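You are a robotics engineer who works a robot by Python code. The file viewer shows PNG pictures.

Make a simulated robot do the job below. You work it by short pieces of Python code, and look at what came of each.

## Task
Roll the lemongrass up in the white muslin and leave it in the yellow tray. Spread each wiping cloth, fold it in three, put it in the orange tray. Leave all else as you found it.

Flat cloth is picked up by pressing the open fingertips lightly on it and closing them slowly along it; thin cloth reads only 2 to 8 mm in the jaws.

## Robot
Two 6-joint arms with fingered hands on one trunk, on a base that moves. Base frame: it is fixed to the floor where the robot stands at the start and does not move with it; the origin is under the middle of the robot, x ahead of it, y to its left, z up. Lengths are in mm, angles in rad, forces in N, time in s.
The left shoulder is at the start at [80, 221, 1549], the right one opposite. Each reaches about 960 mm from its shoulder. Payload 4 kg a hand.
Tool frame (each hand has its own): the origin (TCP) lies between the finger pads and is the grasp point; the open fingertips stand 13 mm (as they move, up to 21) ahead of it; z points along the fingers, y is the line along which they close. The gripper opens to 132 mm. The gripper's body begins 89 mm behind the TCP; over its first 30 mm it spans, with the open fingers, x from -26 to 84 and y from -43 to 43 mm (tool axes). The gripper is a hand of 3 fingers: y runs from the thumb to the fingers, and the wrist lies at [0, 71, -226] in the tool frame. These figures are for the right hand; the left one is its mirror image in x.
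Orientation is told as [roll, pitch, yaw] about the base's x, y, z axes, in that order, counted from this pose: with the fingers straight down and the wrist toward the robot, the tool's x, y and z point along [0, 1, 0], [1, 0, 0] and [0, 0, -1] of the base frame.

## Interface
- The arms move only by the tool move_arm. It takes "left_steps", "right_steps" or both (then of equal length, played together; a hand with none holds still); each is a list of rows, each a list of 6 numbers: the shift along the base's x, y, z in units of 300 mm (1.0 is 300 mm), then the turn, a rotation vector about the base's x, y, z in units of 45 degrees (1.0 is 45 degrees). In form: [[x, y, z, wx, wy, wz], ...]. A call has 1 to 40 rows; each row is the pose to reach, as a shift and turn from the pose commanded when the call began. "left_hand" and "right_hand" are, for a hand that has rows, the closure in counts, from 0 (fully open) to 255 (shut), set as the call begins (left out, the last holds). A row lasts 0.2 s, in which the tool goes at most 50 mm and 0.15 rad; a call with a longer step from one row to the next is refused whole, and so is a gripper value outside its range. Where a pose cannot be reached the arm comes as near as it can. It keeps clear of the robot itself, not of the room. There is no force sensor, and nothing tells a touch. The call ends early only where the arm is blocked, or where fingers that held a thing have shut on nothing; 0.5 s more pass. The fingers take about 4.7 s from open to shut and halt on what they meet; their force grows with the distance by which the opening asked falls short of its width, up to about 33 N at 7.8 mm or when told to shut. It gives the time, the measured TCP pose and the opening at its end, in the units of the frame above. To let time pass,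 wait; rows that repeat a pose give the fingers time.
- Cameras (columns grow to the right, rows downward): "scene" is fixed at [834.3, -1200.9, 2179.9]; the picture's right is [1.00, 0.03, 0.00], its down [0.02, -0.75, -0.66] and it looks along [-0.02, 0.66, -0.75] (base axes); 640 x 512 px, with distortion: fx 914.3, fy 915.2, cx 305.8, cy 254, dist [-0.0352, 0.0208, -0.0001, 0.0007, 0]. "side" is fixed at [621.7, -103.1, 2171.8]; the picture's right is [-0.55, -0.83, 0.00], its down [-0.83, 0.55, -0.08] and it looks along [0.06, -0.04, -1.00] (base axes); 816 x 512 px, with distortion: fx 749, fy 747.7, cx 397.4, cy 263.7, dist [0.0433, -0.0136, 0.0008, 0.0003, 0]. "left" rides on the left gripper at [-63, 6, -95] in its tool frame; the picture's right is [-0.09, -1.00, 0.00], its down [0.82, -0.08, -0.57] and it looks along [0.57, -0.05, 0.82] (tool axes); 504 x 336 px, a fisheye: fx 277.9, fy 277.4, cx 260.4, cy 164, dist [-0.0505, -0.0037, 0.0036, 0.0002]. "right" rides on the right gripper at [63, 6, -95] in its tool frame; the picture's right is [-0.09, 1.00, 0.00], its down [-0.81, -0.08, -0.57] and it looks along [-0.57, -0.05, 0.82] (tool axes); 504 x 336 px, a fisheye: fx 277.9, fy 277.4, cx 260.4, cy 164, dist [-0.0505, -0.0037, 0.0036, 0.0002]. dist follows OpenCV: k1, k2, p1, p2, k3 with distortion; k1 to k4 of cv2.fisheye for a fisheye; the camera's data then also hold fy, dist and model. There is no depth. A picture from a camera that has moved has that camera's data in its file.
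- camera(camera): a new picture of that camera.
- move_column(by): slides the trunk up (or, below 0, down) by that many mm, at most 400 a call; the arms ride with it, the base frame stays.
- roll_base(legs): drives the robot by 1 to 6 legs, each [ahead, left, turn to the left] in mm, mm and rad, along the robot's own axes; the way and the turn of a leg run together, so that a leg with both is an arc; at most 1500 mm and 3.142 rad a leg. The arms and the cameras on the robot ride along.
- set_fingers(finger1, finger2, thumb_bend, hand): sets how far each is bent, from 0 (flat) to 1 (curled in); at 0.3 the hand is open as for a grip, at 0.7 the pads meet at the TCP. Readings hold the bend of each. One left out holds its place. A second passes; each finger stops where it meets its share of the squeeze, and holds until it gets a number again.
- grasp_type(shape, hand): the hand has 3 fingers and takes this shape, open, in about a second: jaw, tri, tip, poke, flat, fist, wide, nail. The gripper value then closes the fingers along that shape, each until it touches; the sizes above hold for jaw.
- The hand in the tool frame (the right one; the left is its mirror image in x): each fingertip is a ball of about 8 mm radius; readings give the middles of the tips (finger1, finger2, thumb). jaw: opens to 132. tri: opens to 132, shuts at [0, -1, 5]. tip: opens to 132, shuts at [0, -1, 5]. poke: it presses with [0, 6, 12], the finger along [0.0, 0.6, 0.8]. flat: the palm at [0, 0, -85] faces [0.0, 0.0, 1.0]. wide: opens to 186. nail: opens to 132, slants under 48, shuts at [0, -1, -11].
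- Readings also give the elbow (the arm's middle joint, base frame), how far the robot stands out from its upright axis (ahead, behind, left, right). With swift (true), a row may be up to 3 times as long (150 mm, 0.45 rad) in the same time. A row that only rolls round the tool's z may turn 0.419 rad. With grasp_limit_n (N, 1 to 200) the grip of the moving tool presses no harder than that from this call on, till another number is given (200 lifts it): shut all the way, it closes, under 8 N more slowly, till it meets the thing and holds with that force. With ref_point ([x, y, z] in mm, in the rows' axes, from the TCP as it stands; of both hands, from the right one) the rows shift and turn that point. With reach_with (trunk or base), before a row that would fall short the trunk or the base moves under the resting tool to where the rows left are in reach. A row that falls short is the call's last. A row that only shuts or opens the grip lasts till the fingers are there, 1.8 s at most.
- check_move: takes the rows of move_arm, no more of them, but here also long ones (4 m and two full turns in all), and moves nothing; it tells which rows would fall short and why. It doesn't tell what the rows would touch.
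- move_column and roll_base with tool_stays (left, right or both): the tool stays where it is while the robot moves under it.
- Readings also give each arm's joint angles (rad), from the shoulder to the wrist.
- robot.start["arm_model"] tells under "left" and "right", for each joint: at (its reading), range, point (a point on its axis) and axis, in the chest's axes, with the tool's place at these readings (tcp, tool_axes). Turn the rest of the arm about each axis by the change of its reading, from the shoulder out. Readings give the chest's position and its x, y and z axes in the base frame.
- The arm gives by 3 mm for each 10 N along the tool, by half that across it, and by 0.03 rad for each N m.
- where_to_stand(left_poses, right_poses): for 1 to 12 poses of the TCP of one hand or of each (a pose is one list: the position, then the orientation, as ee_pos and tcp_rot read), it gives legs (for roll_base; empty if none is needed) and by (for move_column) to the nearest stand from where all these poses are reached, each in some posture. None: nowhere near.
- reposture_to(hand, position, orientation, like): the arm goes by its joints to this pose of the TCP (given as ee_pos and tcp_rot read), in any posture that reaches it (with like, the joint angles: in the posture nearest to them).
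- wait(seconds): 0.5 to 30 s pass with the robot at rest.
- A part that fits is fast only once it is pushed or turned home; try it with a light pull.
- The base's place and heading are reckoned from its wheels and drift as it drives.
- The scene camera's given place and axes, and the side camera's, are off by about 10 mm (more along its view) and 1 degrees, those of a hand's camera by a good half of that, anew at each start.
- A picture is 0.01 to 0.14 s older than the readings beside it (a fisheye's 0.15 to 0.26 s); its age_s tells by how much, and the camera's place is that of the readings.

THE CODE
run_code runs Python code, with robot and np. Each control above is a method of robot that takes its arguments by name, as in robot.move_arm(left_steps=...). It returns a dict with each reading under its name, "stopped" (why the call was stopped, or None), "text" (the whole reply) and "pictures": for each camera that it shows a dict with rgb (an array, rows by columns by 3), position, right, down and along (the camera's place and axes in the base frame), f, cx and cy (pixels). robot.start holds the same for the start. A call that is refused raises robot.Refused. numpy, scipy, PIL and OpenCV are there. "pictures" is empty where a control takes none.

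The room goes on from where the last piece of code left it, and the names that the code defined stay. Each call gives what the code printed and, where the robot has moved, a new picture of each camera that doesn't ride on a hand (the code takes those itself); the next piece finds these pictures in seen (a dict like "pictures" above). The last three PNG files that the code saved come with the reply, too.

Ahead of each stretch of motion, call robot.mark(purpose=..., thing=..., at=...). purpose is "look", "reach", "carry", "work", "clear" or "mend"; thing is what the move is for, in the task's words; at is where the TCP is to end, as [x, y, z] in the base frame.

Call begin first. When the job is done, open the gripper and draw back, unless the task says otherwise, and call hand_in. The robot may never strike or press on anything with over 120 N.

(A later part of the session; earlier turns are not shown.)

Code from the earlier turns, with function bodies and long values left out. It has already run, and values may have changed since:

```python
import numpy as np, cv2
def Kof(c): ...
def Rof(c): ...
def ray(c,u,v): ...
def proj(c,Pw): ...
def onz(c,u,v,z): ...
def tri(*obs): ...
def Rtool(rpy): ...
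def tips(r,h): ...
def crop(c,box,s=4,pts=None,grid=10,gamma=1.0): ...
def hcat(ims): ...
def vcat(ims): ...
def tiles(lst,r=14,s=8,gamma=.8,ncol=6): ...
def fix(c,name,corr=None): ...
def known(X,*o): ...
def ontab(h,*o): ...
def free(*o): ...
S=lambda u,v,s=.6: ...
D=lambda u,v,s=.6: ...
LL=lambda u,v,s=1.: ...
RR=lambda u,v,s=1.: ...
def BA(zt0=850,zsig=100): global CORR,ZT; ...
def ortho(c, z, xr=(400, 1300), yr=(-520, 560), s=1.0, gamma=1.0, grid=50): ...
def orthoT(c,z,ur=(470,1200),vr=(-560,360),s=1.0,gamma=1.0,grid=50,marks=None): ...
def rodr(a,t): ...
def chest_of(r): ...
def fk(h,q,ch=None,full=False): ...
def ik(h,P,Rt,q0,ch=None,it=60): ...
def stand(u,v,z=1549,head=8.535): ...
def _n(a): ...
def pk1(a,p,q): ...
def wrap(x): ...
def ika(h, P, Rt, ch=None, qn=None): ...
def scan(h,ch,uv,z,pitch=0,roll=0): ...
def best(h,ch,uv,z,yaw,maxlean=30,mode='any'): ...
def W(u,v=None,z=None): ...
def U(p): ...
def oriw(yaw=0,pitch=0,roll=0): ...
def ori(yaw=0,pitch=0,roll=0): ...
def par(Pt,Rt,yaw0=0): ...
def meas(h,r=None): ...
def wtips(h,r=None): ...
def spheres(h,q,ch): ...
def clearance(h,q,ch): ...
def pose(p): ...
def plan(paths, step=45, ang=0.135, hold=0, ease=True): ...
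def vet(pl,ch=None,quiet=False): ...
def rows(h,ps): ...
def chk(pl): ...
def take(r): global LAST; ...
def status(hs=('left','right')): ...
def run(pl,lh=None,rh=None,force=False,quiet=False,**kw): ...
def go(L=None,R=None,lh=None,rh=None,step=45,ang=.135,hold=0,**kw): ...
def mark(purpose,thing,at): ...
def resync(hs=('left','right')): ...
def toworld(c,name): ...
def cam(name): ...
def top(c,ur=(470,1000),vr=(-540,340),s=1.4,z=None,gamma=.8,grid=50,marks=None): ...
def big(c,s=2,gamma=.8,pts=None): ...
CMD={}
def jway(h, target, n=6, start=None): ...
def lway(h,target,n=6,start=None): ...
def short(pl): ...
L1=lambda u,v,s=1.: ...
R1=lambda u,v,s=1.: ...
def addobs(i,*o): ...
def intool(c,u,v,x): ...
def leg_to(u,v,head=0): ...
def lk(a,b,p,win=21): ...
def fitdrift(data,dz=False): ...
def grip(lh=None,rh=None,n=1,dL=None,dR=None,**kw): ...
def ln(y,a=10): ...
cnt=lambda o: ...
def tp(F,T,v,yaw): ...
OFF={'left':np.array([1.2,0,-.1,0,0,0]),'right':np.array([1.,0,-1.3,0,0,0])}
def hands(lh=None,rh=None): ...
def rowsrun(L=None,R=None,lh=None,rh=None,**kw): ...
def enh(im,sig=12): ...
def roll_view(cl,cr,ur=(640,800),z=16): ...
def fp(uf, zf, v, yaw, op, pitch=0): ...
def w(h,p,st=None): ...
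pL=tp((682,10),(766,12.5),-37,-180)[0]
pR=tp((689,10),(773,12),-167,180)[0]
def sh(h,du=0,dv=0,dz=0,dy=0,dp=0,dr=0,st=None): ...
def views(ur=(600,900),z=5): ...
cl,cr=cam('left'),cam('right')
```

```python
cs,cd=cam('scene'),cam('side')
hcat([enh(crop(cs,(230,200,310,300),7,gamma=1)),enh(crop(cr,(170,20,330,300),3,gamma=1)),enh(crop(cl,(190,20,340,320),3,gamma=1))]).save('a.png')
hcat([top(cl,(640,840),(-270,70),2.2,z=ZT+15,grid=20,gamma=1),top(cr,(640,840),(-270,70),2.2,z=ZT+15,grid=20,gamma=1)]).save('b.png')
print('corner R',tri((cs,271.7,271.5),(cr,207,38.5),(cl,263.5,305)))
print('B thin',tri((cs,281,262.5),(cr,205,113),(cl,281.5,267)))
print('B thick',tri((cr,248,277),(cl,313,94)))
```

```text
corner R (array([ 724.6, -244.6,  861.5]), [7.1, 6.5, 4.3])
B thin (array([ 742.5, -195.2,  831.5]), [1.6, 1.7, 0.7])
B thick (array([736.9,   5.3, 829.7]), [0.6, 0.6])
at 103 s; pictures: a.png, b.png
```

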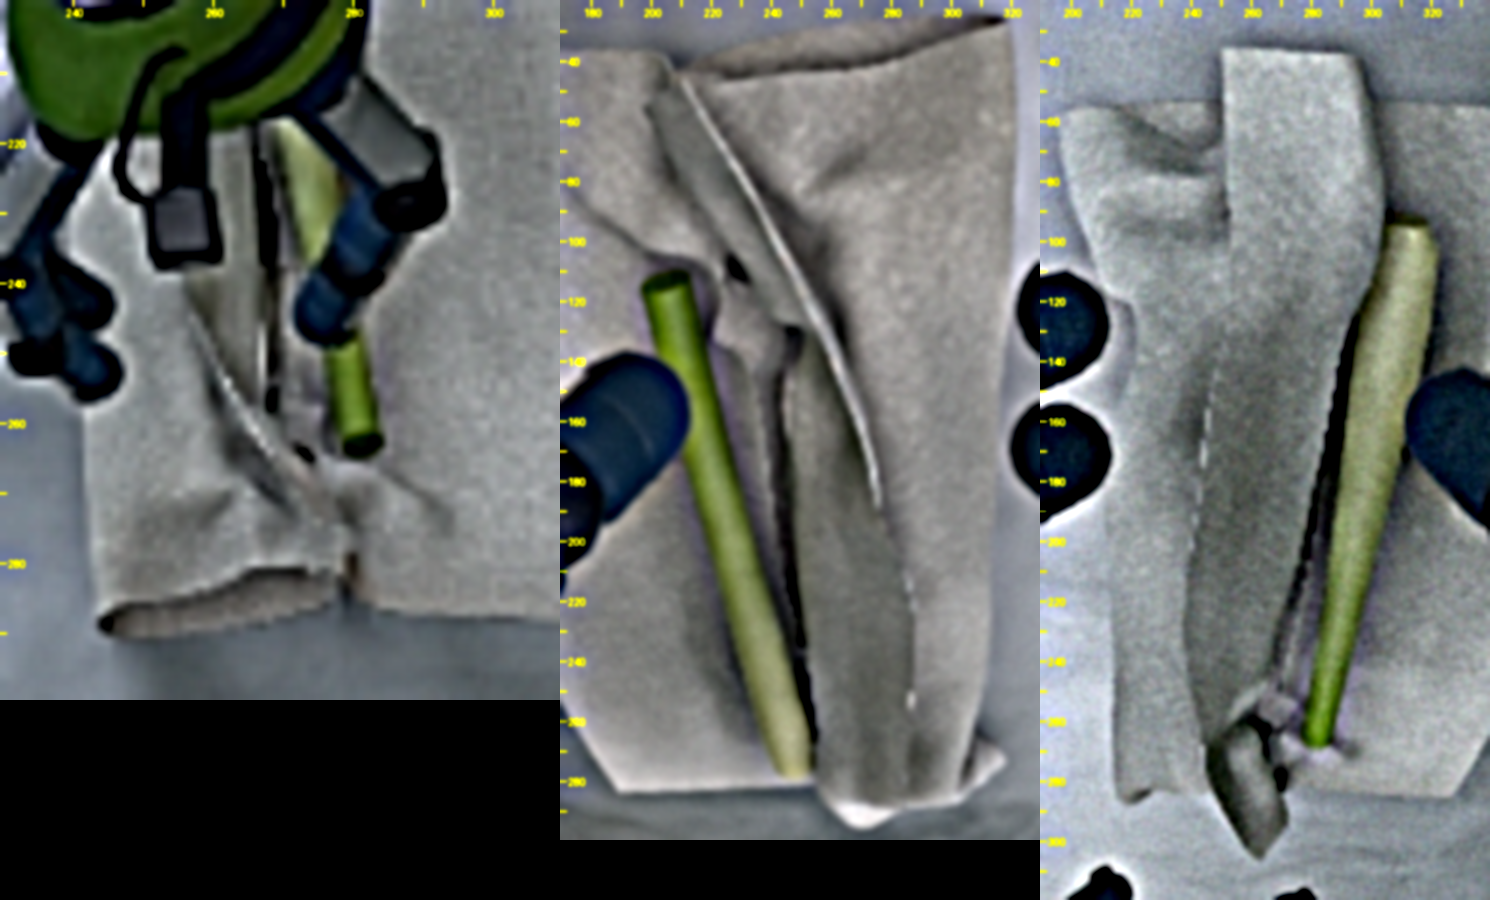

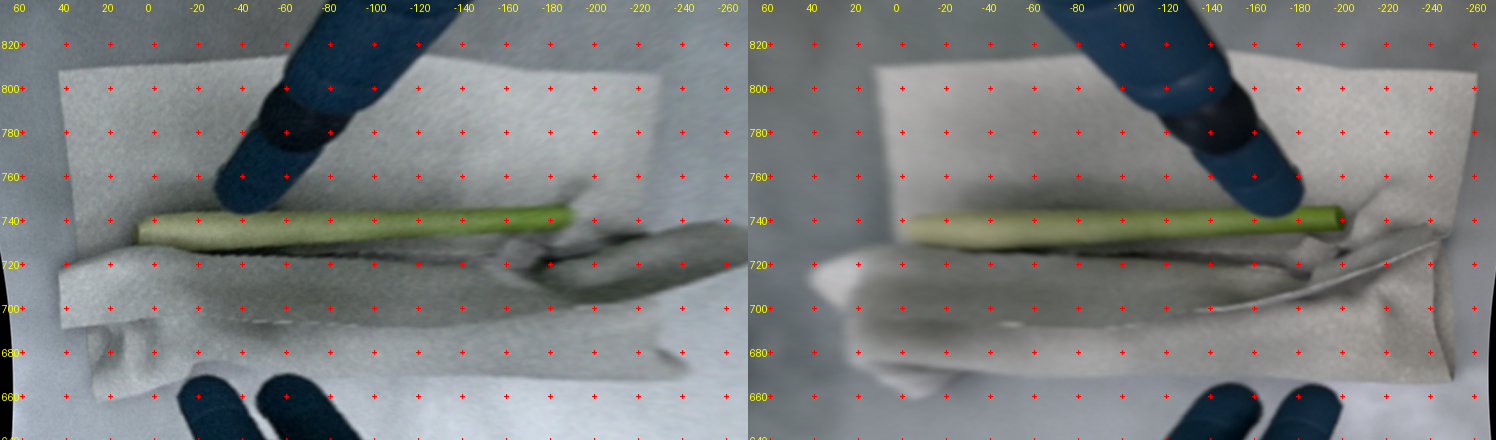

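```python
pl=plan({'left':[(712,-110,900,-180,0,0),w('left',fp(693,50,-188,-180,32)),w('left',fp(693,28,-188,-180,32),8)],'right':[(700,-300,905,176,0,4),(700,-345,900,172,0,8),(700,-350,900,172,0,8)]})
vet(pl)
if not short(pl):
    mark('mend','white muslin',fp(693,28,-188,-180,32))
    run(pl,lh=cnt(32),rh=cnt(32),force=True)
    cl,cr=cam('left'),cam('right');big(cl,2,gamma=1).save('a.png');big(cr,2,gamma=1).save('b.png')
```

```text
left: 8 rows, limit margin(row,joint) (np.float64(0.463), 0, 6), reach 117, dq 0.13, clear 102 palm/table, q [-0.81, 0.03, 0.0, 1.37, -0.6, -0.97, -2.09]
right: 8 rows, limit margin(row,joint) (np.float64(-0.055), 7, 6), reach 224, dq 0.14, clear 147 palm/table, q [0.07, -0.35, 0.0, 1.86, 0.09, -0.82, -3.06]
arm-arm 50
['right hand would fall short: row 7, 8 (row 7: joint 6 at its end (1 is at the shoulder); short by 3.0 mm and 0.017 rad; the last pose is in reach with the trunk moved by -150.0 mm; with reach_with the robot looks for a place from which the rows are in reach)']
at 103 s; pictures: scene, side
```

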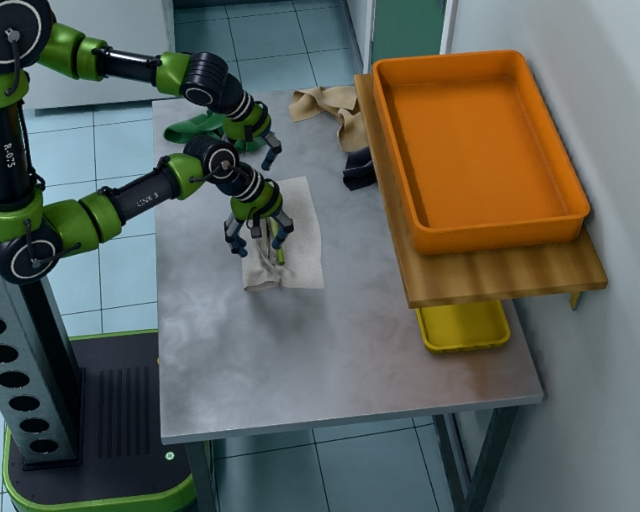

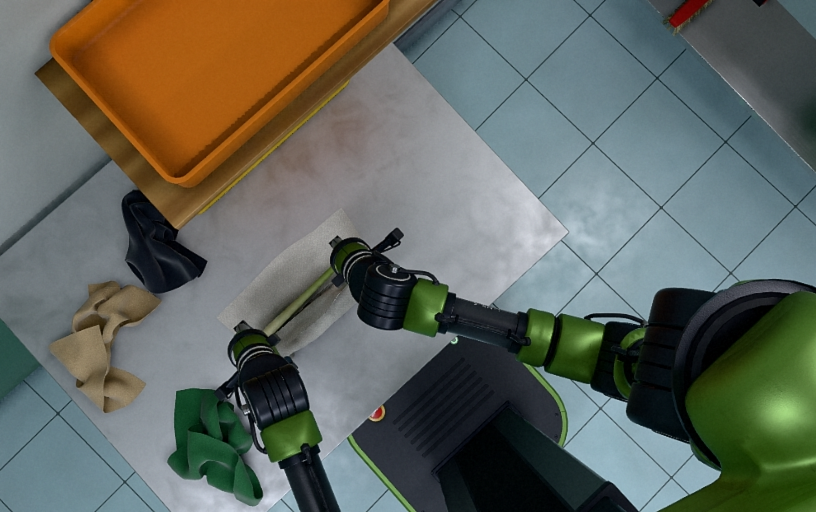

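```python
pl=plan({'left':[(712,-110,900,-180,0,0),w('left',fp(693,50,-188,-180,32)),w('left',fp(693,28,-188,-180,32),8)],'right':[(705,-285,905,172,0,4),(710,-325,895,164,0,8),(710,-328,893,164,0,8)]})
vet(pl)
if not short(pl):
    mark('mend','white muslin',fp(693,28,-188,-180,32))
    run(pl,lh=cnt(32),rh=cnt(32),force=True)
    cl,cr=cam('left'),cam('right');big(cl,2,gamma=1).save('a.png');big(cr,2,gamma=1).save('b.png')
```

```text
left: 8 rows, limit margin(row,joint) (np.float64(0.463), 0, 6), reach 117, dq 0.13, clear 102 palm/table, q [-0.81, 0.03, 0.0, 1.37, -0.6, -0.97, -2.09]
right: 8 rows, limit margin(row,joint) (np.float64(0.303), 7, 6), reach 219, dq 0.11, clear 140 palm/table, q [-0.06, -0.32, 0.0, 1.81, -0.14, -0.84, -2.7]
arm-arm 20
left: 8 rows, limit margin(row,joint) (np.float64(0.463), 0, 6), reach 117, dq 0.13, clear 102 palm/table, q [-0.81, 0.03, 0.0, 1.37, -0.6, -0.97, -2.09]
right: 8 rows, limit margin(row,joint) (np.float64(0.303), 7, 6), reach 219, dq 0.11, clear 140 palm/table, q [-0.06, -0.32, 0.0, 1.81, -0.14, -0.84, -2.7]
arm-arm 20
t 104.8 chest [ 311.4 -135.6 1549.6]
 left at [ 717.1 -188.4  854.  -180.    -0.     0. ] err [ 0.6 -0.4  0.3  0.  -0.   0. ] open 31.7 bend [0.6, 0.6, 0.61] tipz [18.4 19.  21. ]
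 right at [ 711.  -329.   892.2  163.9    0.     8. ] err [ 1.  -1.  -0.8 -0.1  0.  -0. ] open 31.7 bend [0.61, 0.6, 0.6] tipz [56.1 60.4 57.9]
at 105 s; pictures: scene, side, a.png, b.png
```

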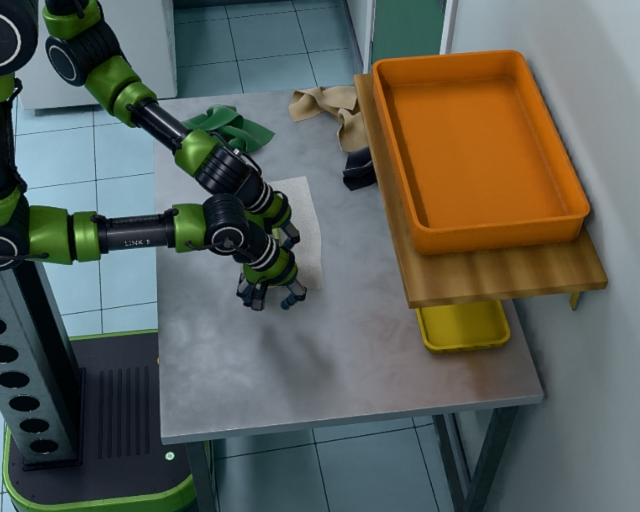

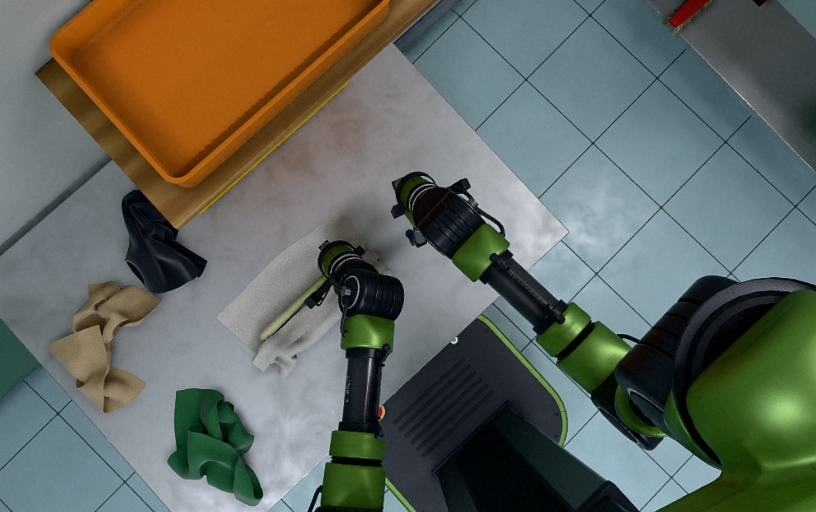

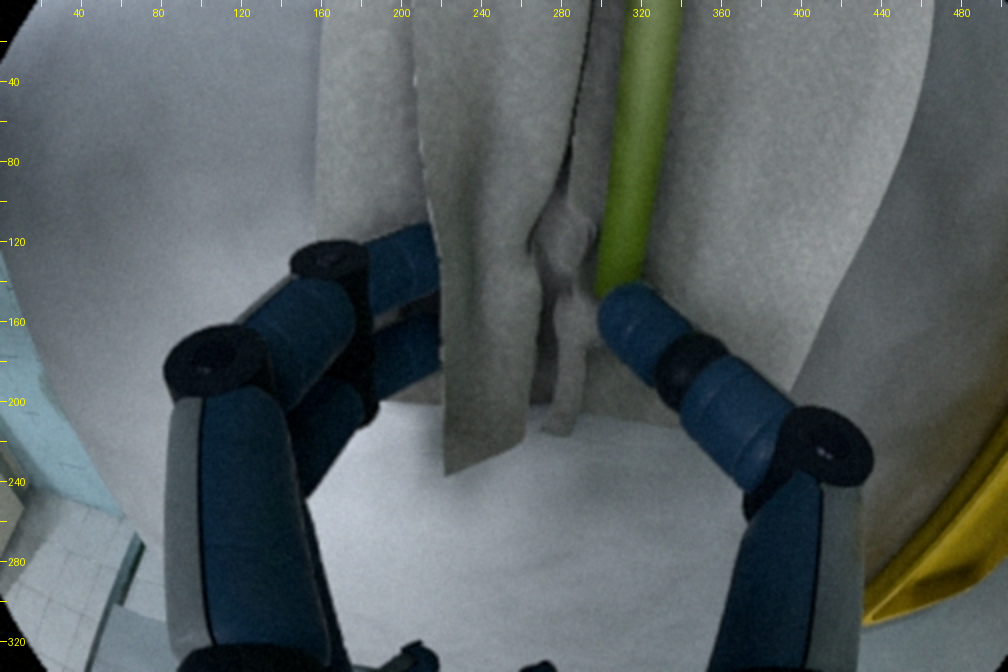

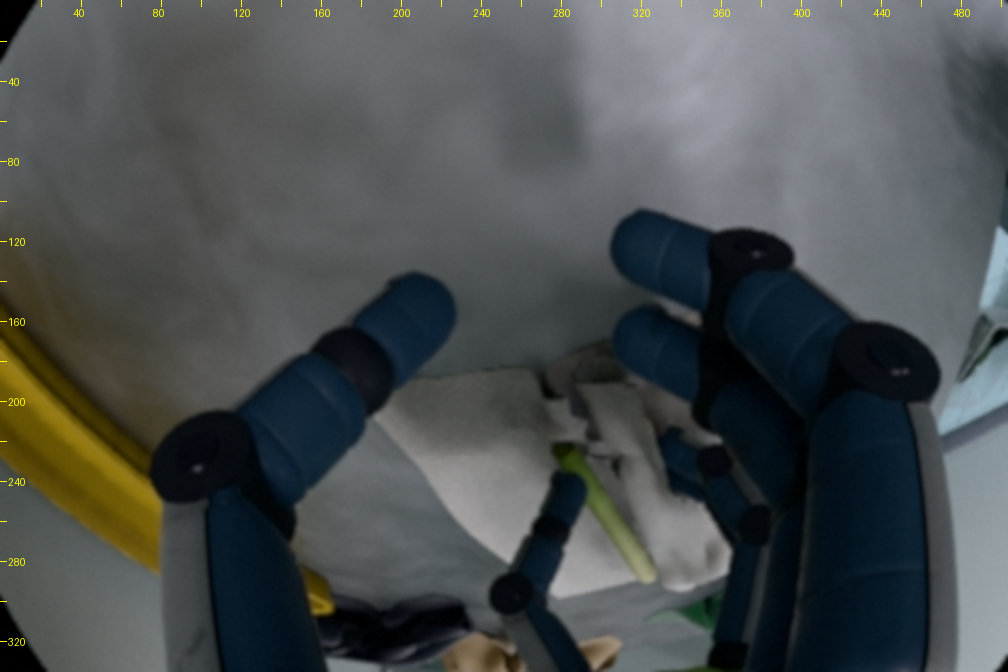

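```python
rowsrun(L=[np.array(w('left',p)) for p in lway('left',fp(710,28.5,-184,-180,13),4,start=CMD['left']+OFF['left'])],lh=cnt(13))
go(L=[w('left',fp(712,28.5,-110,-180,13))],step=12,force=True)
cl,cr=cam('left'),cam('right');big(cl,2,gamma=1).save('a.png');big(cr,2,gamma=1).save('b.png')
```

```text
t 106.2
 left at [ 725.4 -184.8  854.3 -180.    -0.     0. ] err [ 1.3 -0.8  0.1  0.  -0.   0. ] open 10.8 bend [0.67, 0.67, 0.67] tipz [19.6 20.2 20.3]
left: 7 rows, limit margin(row,joint) (np.float64(0.717), 6, 6), reach 121, dq 0.03, clear 102 palm/table, q [-0.63, -0.1, 0.0, 1.5, -0.51, -0.88, -2.28]
t 108.2 chest [ 311.2 -135.  1549.6]
 left at [ 726.4 -110.8  854.  -180.    -0.1   -0.1] err [ 0.4 -0.8 -0.2  0.  -0.1 -0.1] open 13.3 bend [0.66, 0.66, 0.66] tipz [18.6 18.4 19.4]
at 108 s; pictures: scene, side, a.png, b.png
```

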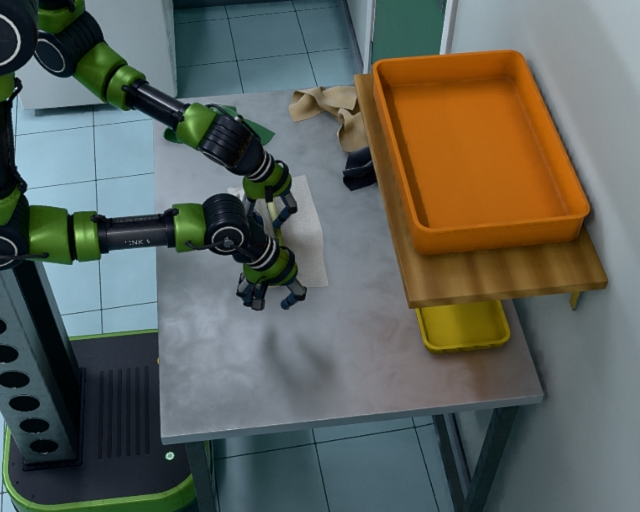

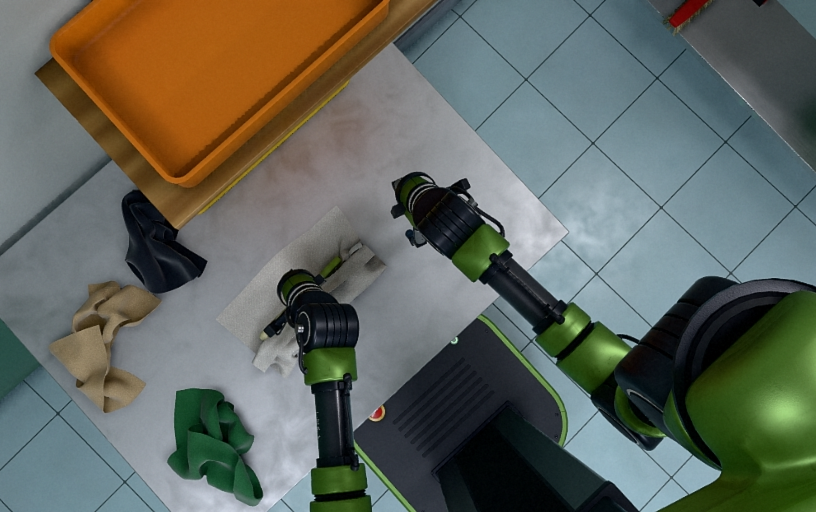

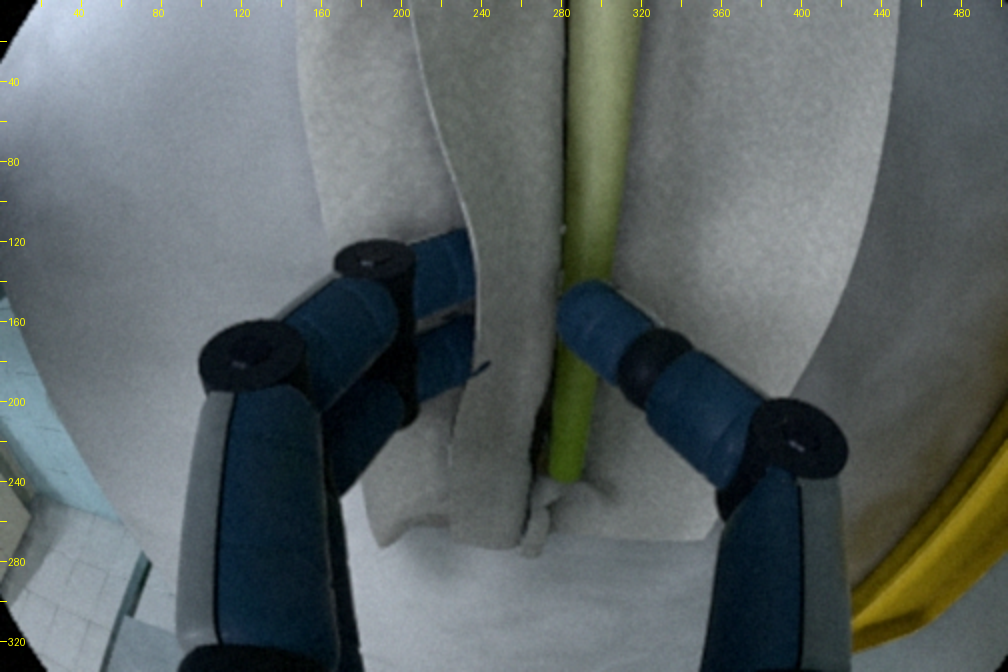

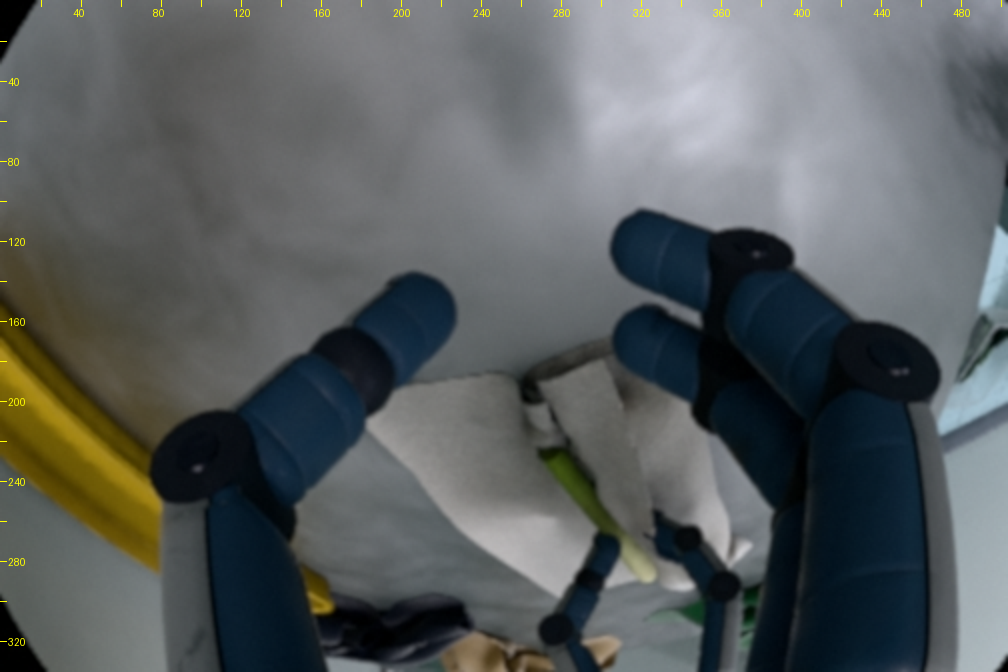

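```python
go(L=[w('left',fp(713,29,-42,-180,13))],R=[(712,-250,890,176,0,3)],step=12,force=True)
grip(lh=255,n=3,dL=[1,0,0],grasp_limit_n=20)
cl,cr=cam('left'),cam('right');big(cl,2,gamma=1).save('a.png');big(cr,2,gamma=1).save('b.png')
```

```text
left: 7 rows, limit margin(row,joint) (np.float64(0.497), 6, 6), reach 148, dq 0.04, clear 102 palm/table, q [-0.44, -0.19, 0.0, 1.59, -0.4, -0.8, -2.51]
right: 7 rows, limit margin(row,joint) (np.float64(0.33), 0, 6), reach 207, dq 0.05, clear 138 palm/table, q [-0.37, -0.27, 0.0, 1.77, -0.31, -0.86, -2.56]
arm-arm 81
t 110.1 chest [ 311.2 -134.8 1549.6]
 left at [ 727.8  -42.2  854.5 -180.     0.    -0.1] err [ 0.7 -0.2 -0.2  0.   0.  -0.1] open 13.3 bend [0.66, 0.66, 0.66] tipz [19.1 18.9 19.9]
 right at [ 713.  -250.1  888.9  176.1    0.1    3. ] err [ 1.  -0.1 -1.1  0.1  0.1 -0. ] open 31.7 bend [0.61, 0.6, 0.6] tipz [52.9 55.2 55.4]
t 111.8
 left at [ 728.8  -42.6  854.7 -180.    -0.     0. ] err [ 0.8 -0.6  0.   0.  -0.   0. ] open 0.0 bend [0.71, 0.71, 0.7] tipz [19.3 18.7 20.4]
at 112 s; pictures: scene, side, a.png, b.png
```

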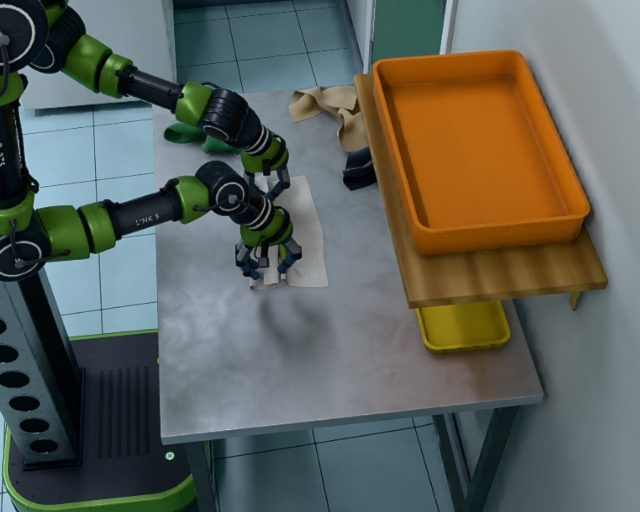

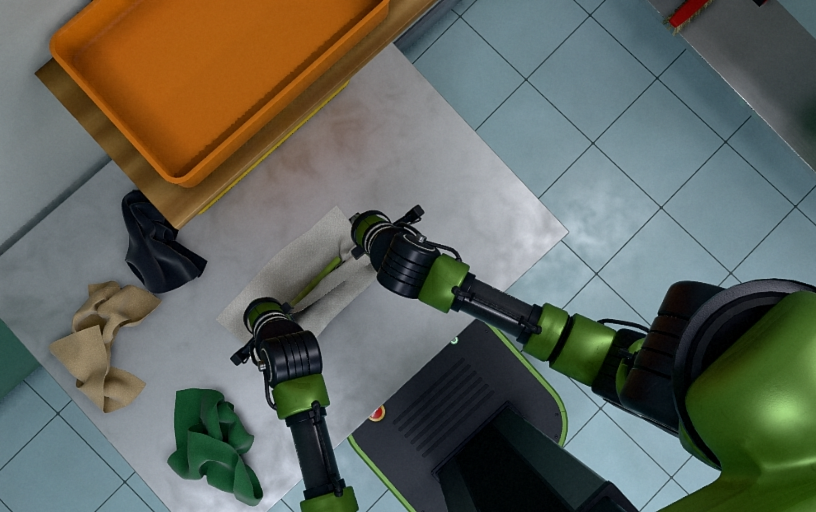

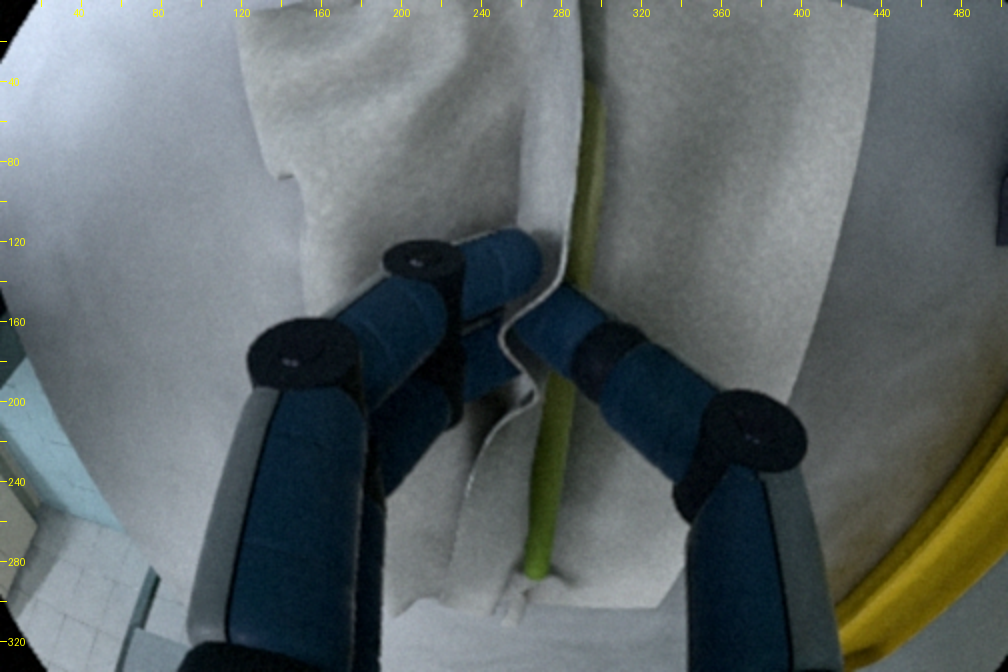

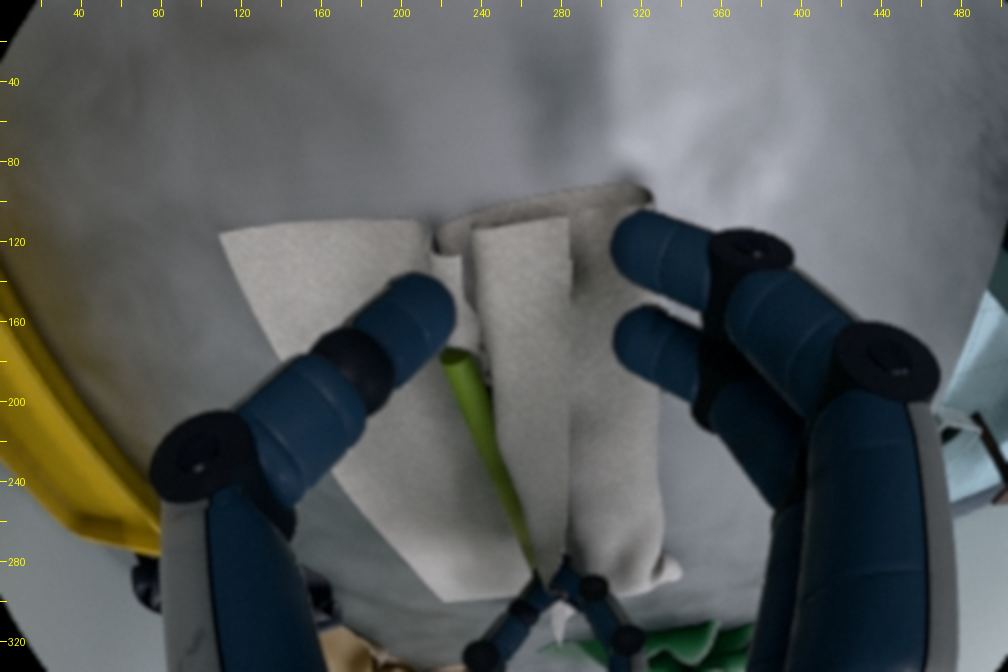

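```python
go(L=[sh('left',14,0,24)],R=[(712,-215,885,178,0,2)],step=9,force=True)
cl,cr=cam('left'),cam('right');big(cl,2,gamma=1).save('a.png');big(cr,2,gamma=1).save('b.png');views(z=20)
```

```text
left: 4 rows, limit margin(row,joint) (np.float64(0.434), 3, 6), reach 167, dq 0.02, clear 109 palm/table, q [-0.42, -0.17, 0.0, 1.64, -0.36, -0.86, -2.57]
right: 4 rows, limit margin(row,joint) (np.float64(0.471), 0, 6), reach 195, dq 0.03, clear 133 palm/table, q [-0.49, -0.23, 0.0, 1.72, -0.39, -0.89, -2.45]
arm-arm 45
t 115.6 chest [ 311.5 -134.6 1549.6]
 left at [ 742.9  -41.9  878.3 -180.     0.    -0.1] err [ 0.8  0.1 -0.4  0.   0.  -0.1] open 0.0 bend [0.71, 0.71, 0.7] tipz [42.9 42.4 43.2]
 right at [ 712.6 -215.9  883.8  178.1   -0.2    1.8] err [ 0.6 -0.9 -1.2  0.1 -0.2 -0.2] open 31.7 bend [0.61, 0.6, 0.6] tipz [48.2 49.9 50.2]
at 117 s; pictures: scene, side, a.png, b.png, c.png
```

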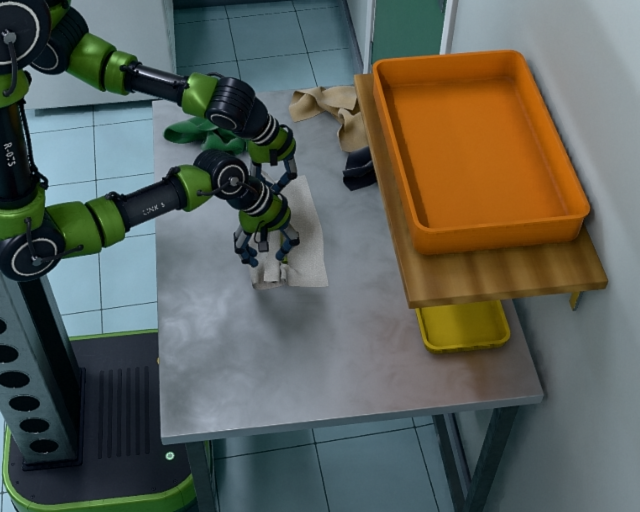

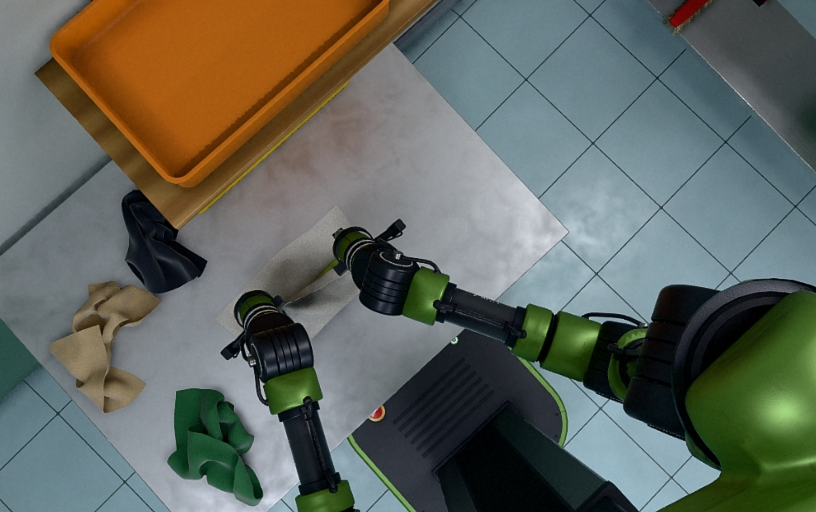

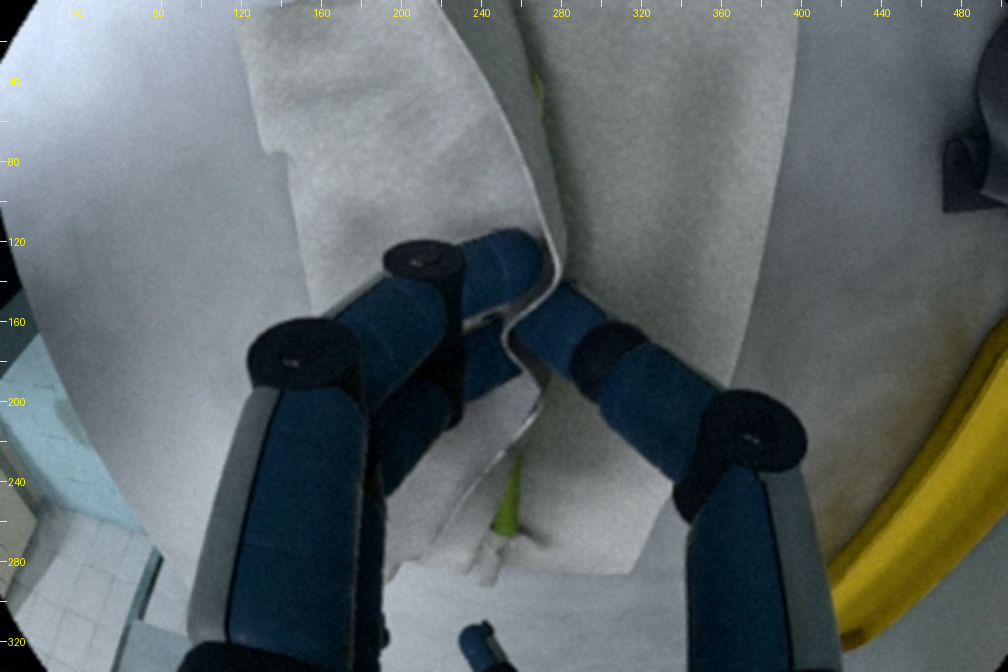

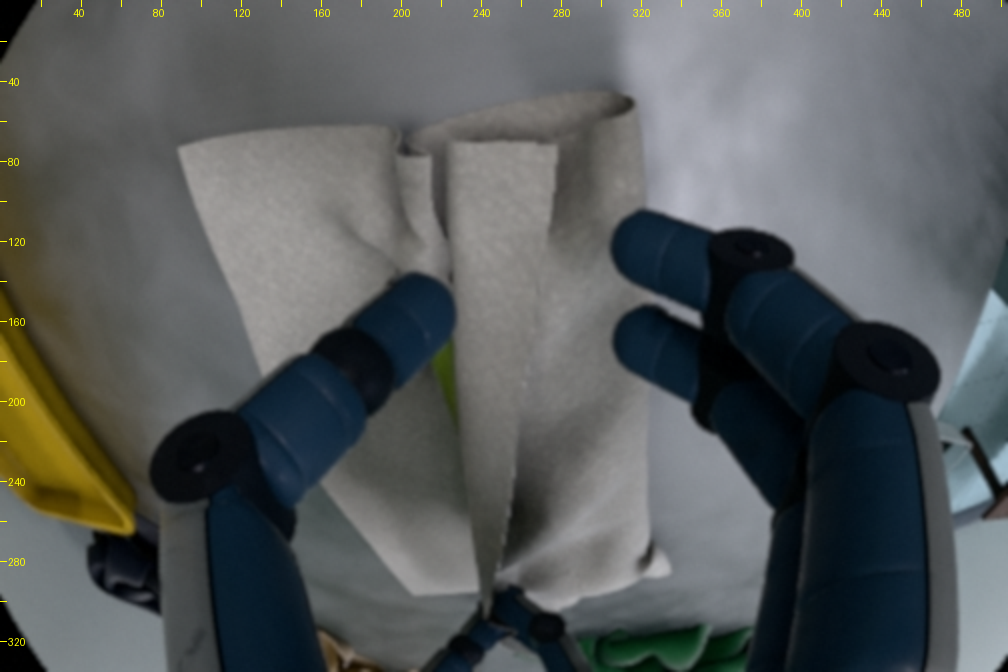

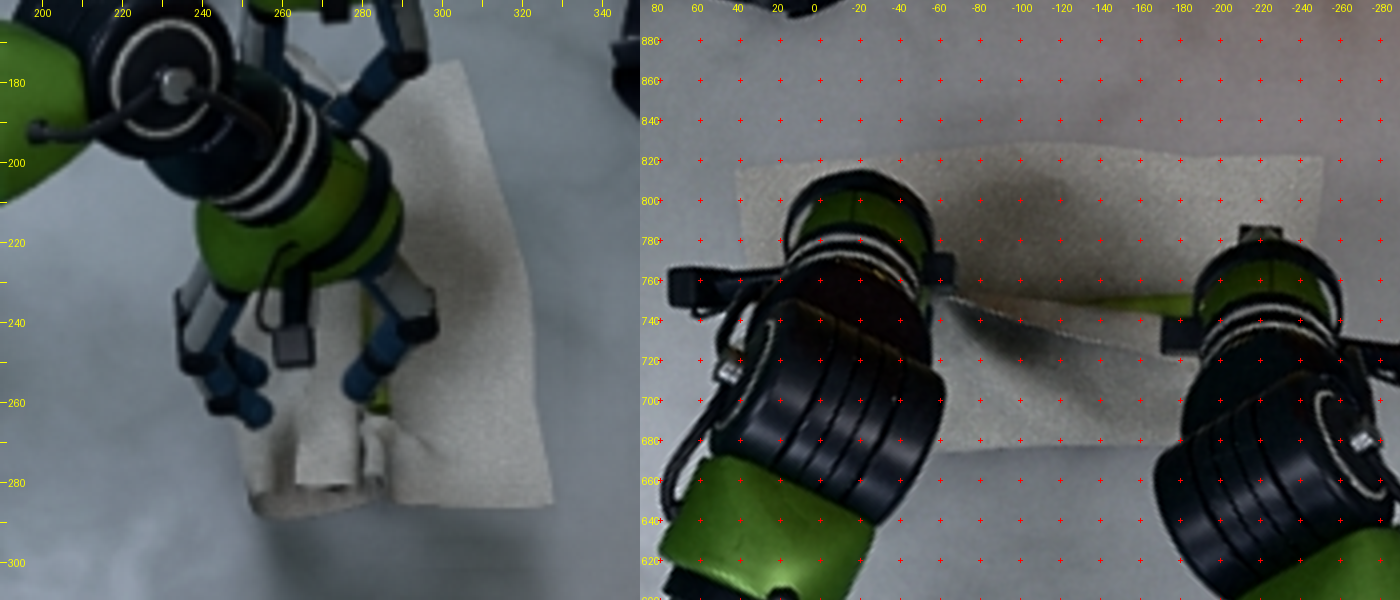

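```python
cd=cam('side')
hcat([enh(crop(cl,(170,160,310,310),5,gamma=1)),enh(crop(cr,(190,40,330,320),4,gamma=1))]).save('a.png')
vcat([hcat([enh(top(c,(680,770),(-260,-40),3,z=ZT+z,grid=20,gamma=1)) for c in(cl,cr)]) for z in(20,30,40)]).save('b.png')
```

```text
at 119 s; pictures: a.png, b.png
```

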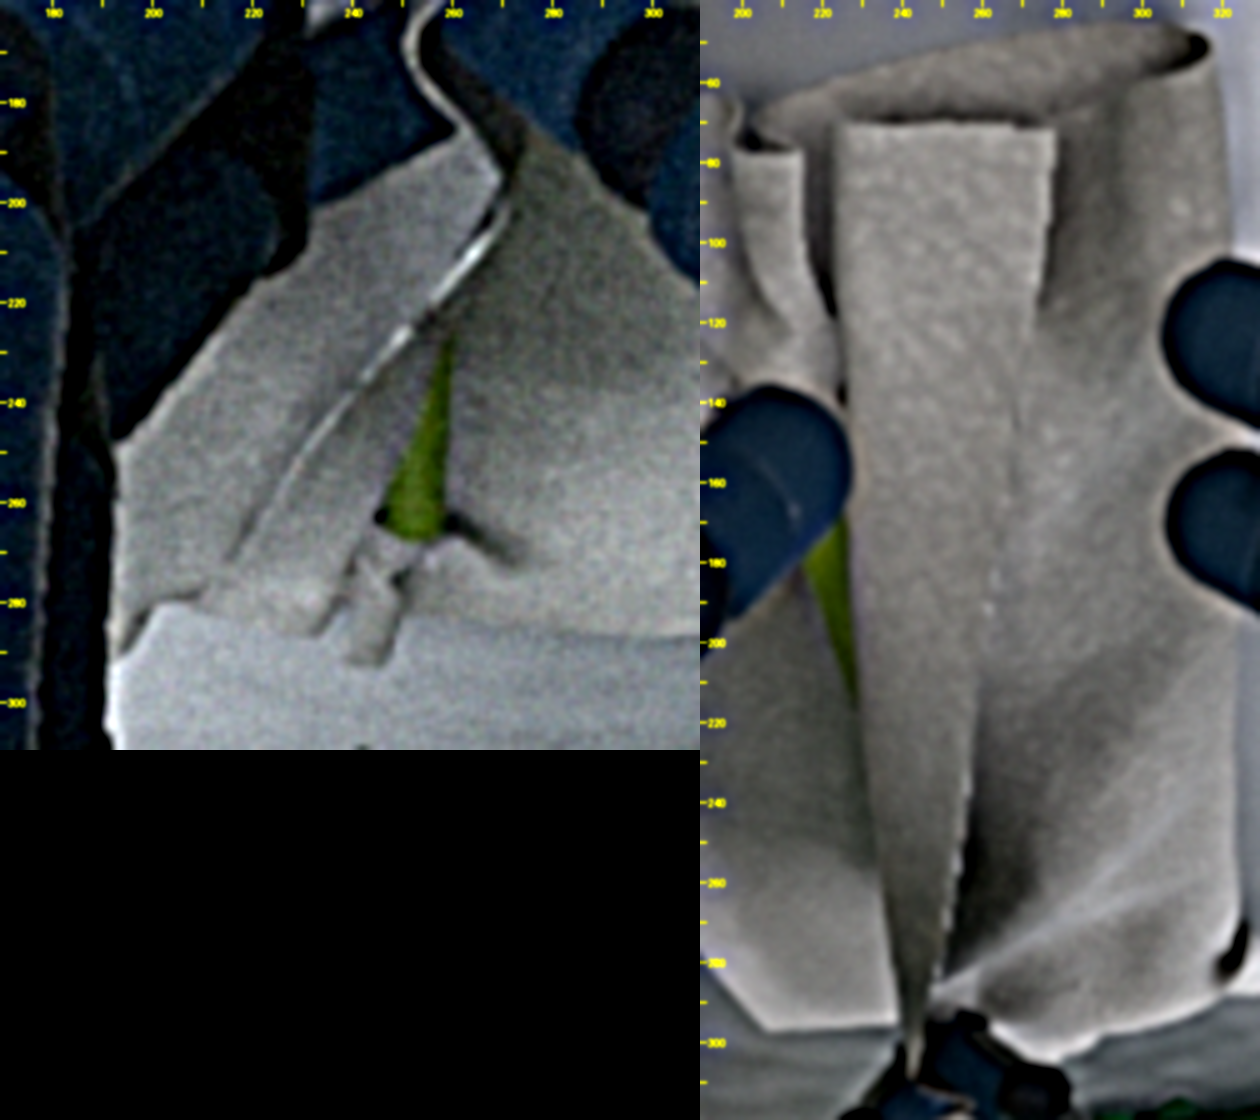

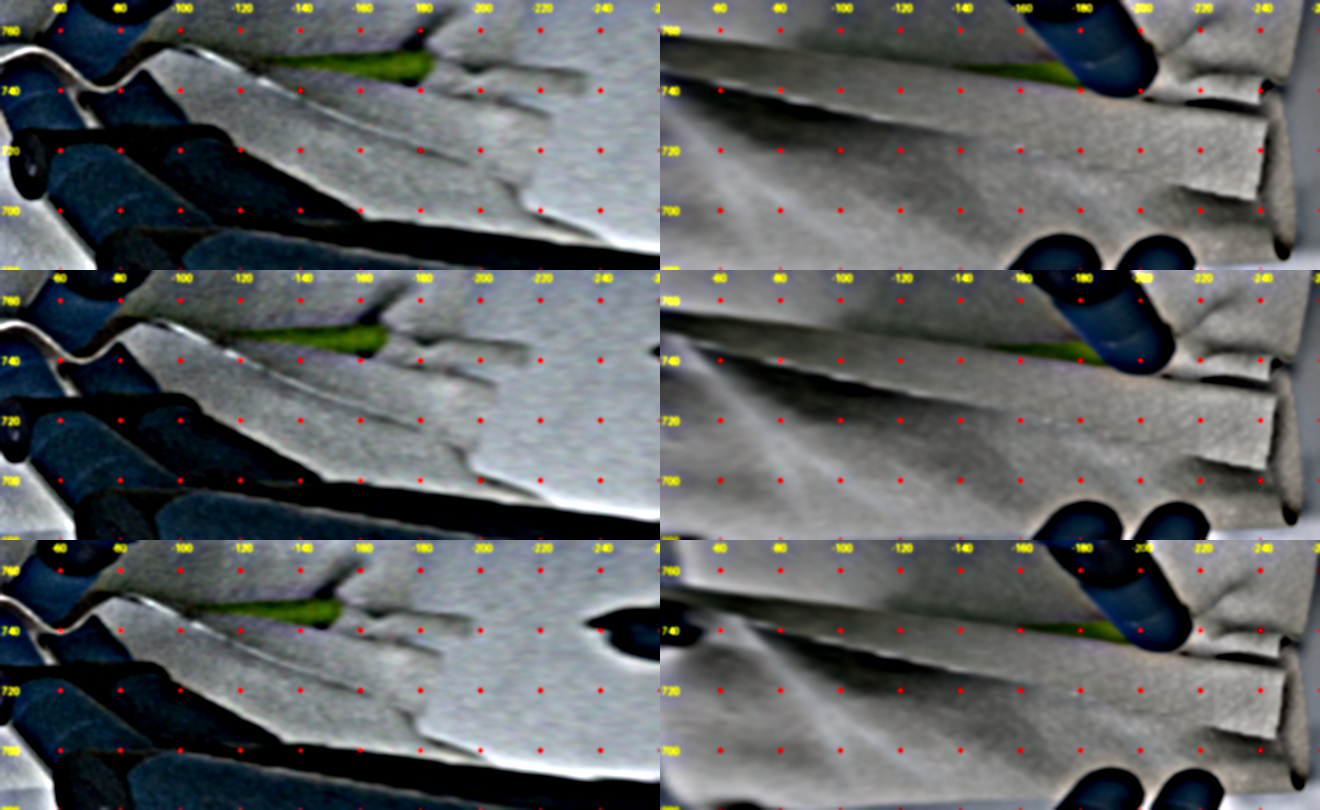

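```python
pl=plan({'right':[w('right',fp(701,45,-172,180,32),15),w('right',fp(702,28,-170,180,32),8),w('right',fp(720,28,-170,180,32),7),w('right',fp(730,34,-170,180,32),7),w('right',fp(735,41,-170,180,32),7)]})
if not short(pl):
    mark('mend','white muslin',fp(735,41,-170,180,0))
    run(pl,force=True)
    cl,cr=cam('left'),cam('right');big(cl,2,gamma=1).save('a.png');big(cr,2,gamma=1).save('b.png')
```

```text
right: 11 rows, limit margin(row,joint) (np.float64(0.579), 0, 6), reach 139, dq 0.05, clear 103 palm/table, q [-0.55, -0.05, 0.0, 1.49, -0.45, -0.88, -2.4]
t 123.9 chest [ 311.7 -134.5 1549.6]
 right at [ 759.2 -170.4  867.1  179.9   -0.4    0. ] err [ 0.4 -0.4 -0.8 -0.1 -0.4  0. ] open 31.7 bend [0.6, 0.6, 0.6] tipz [31.7 32.9 33.5]
at 124 s; pictures: scene, side, a.png, b.png
```

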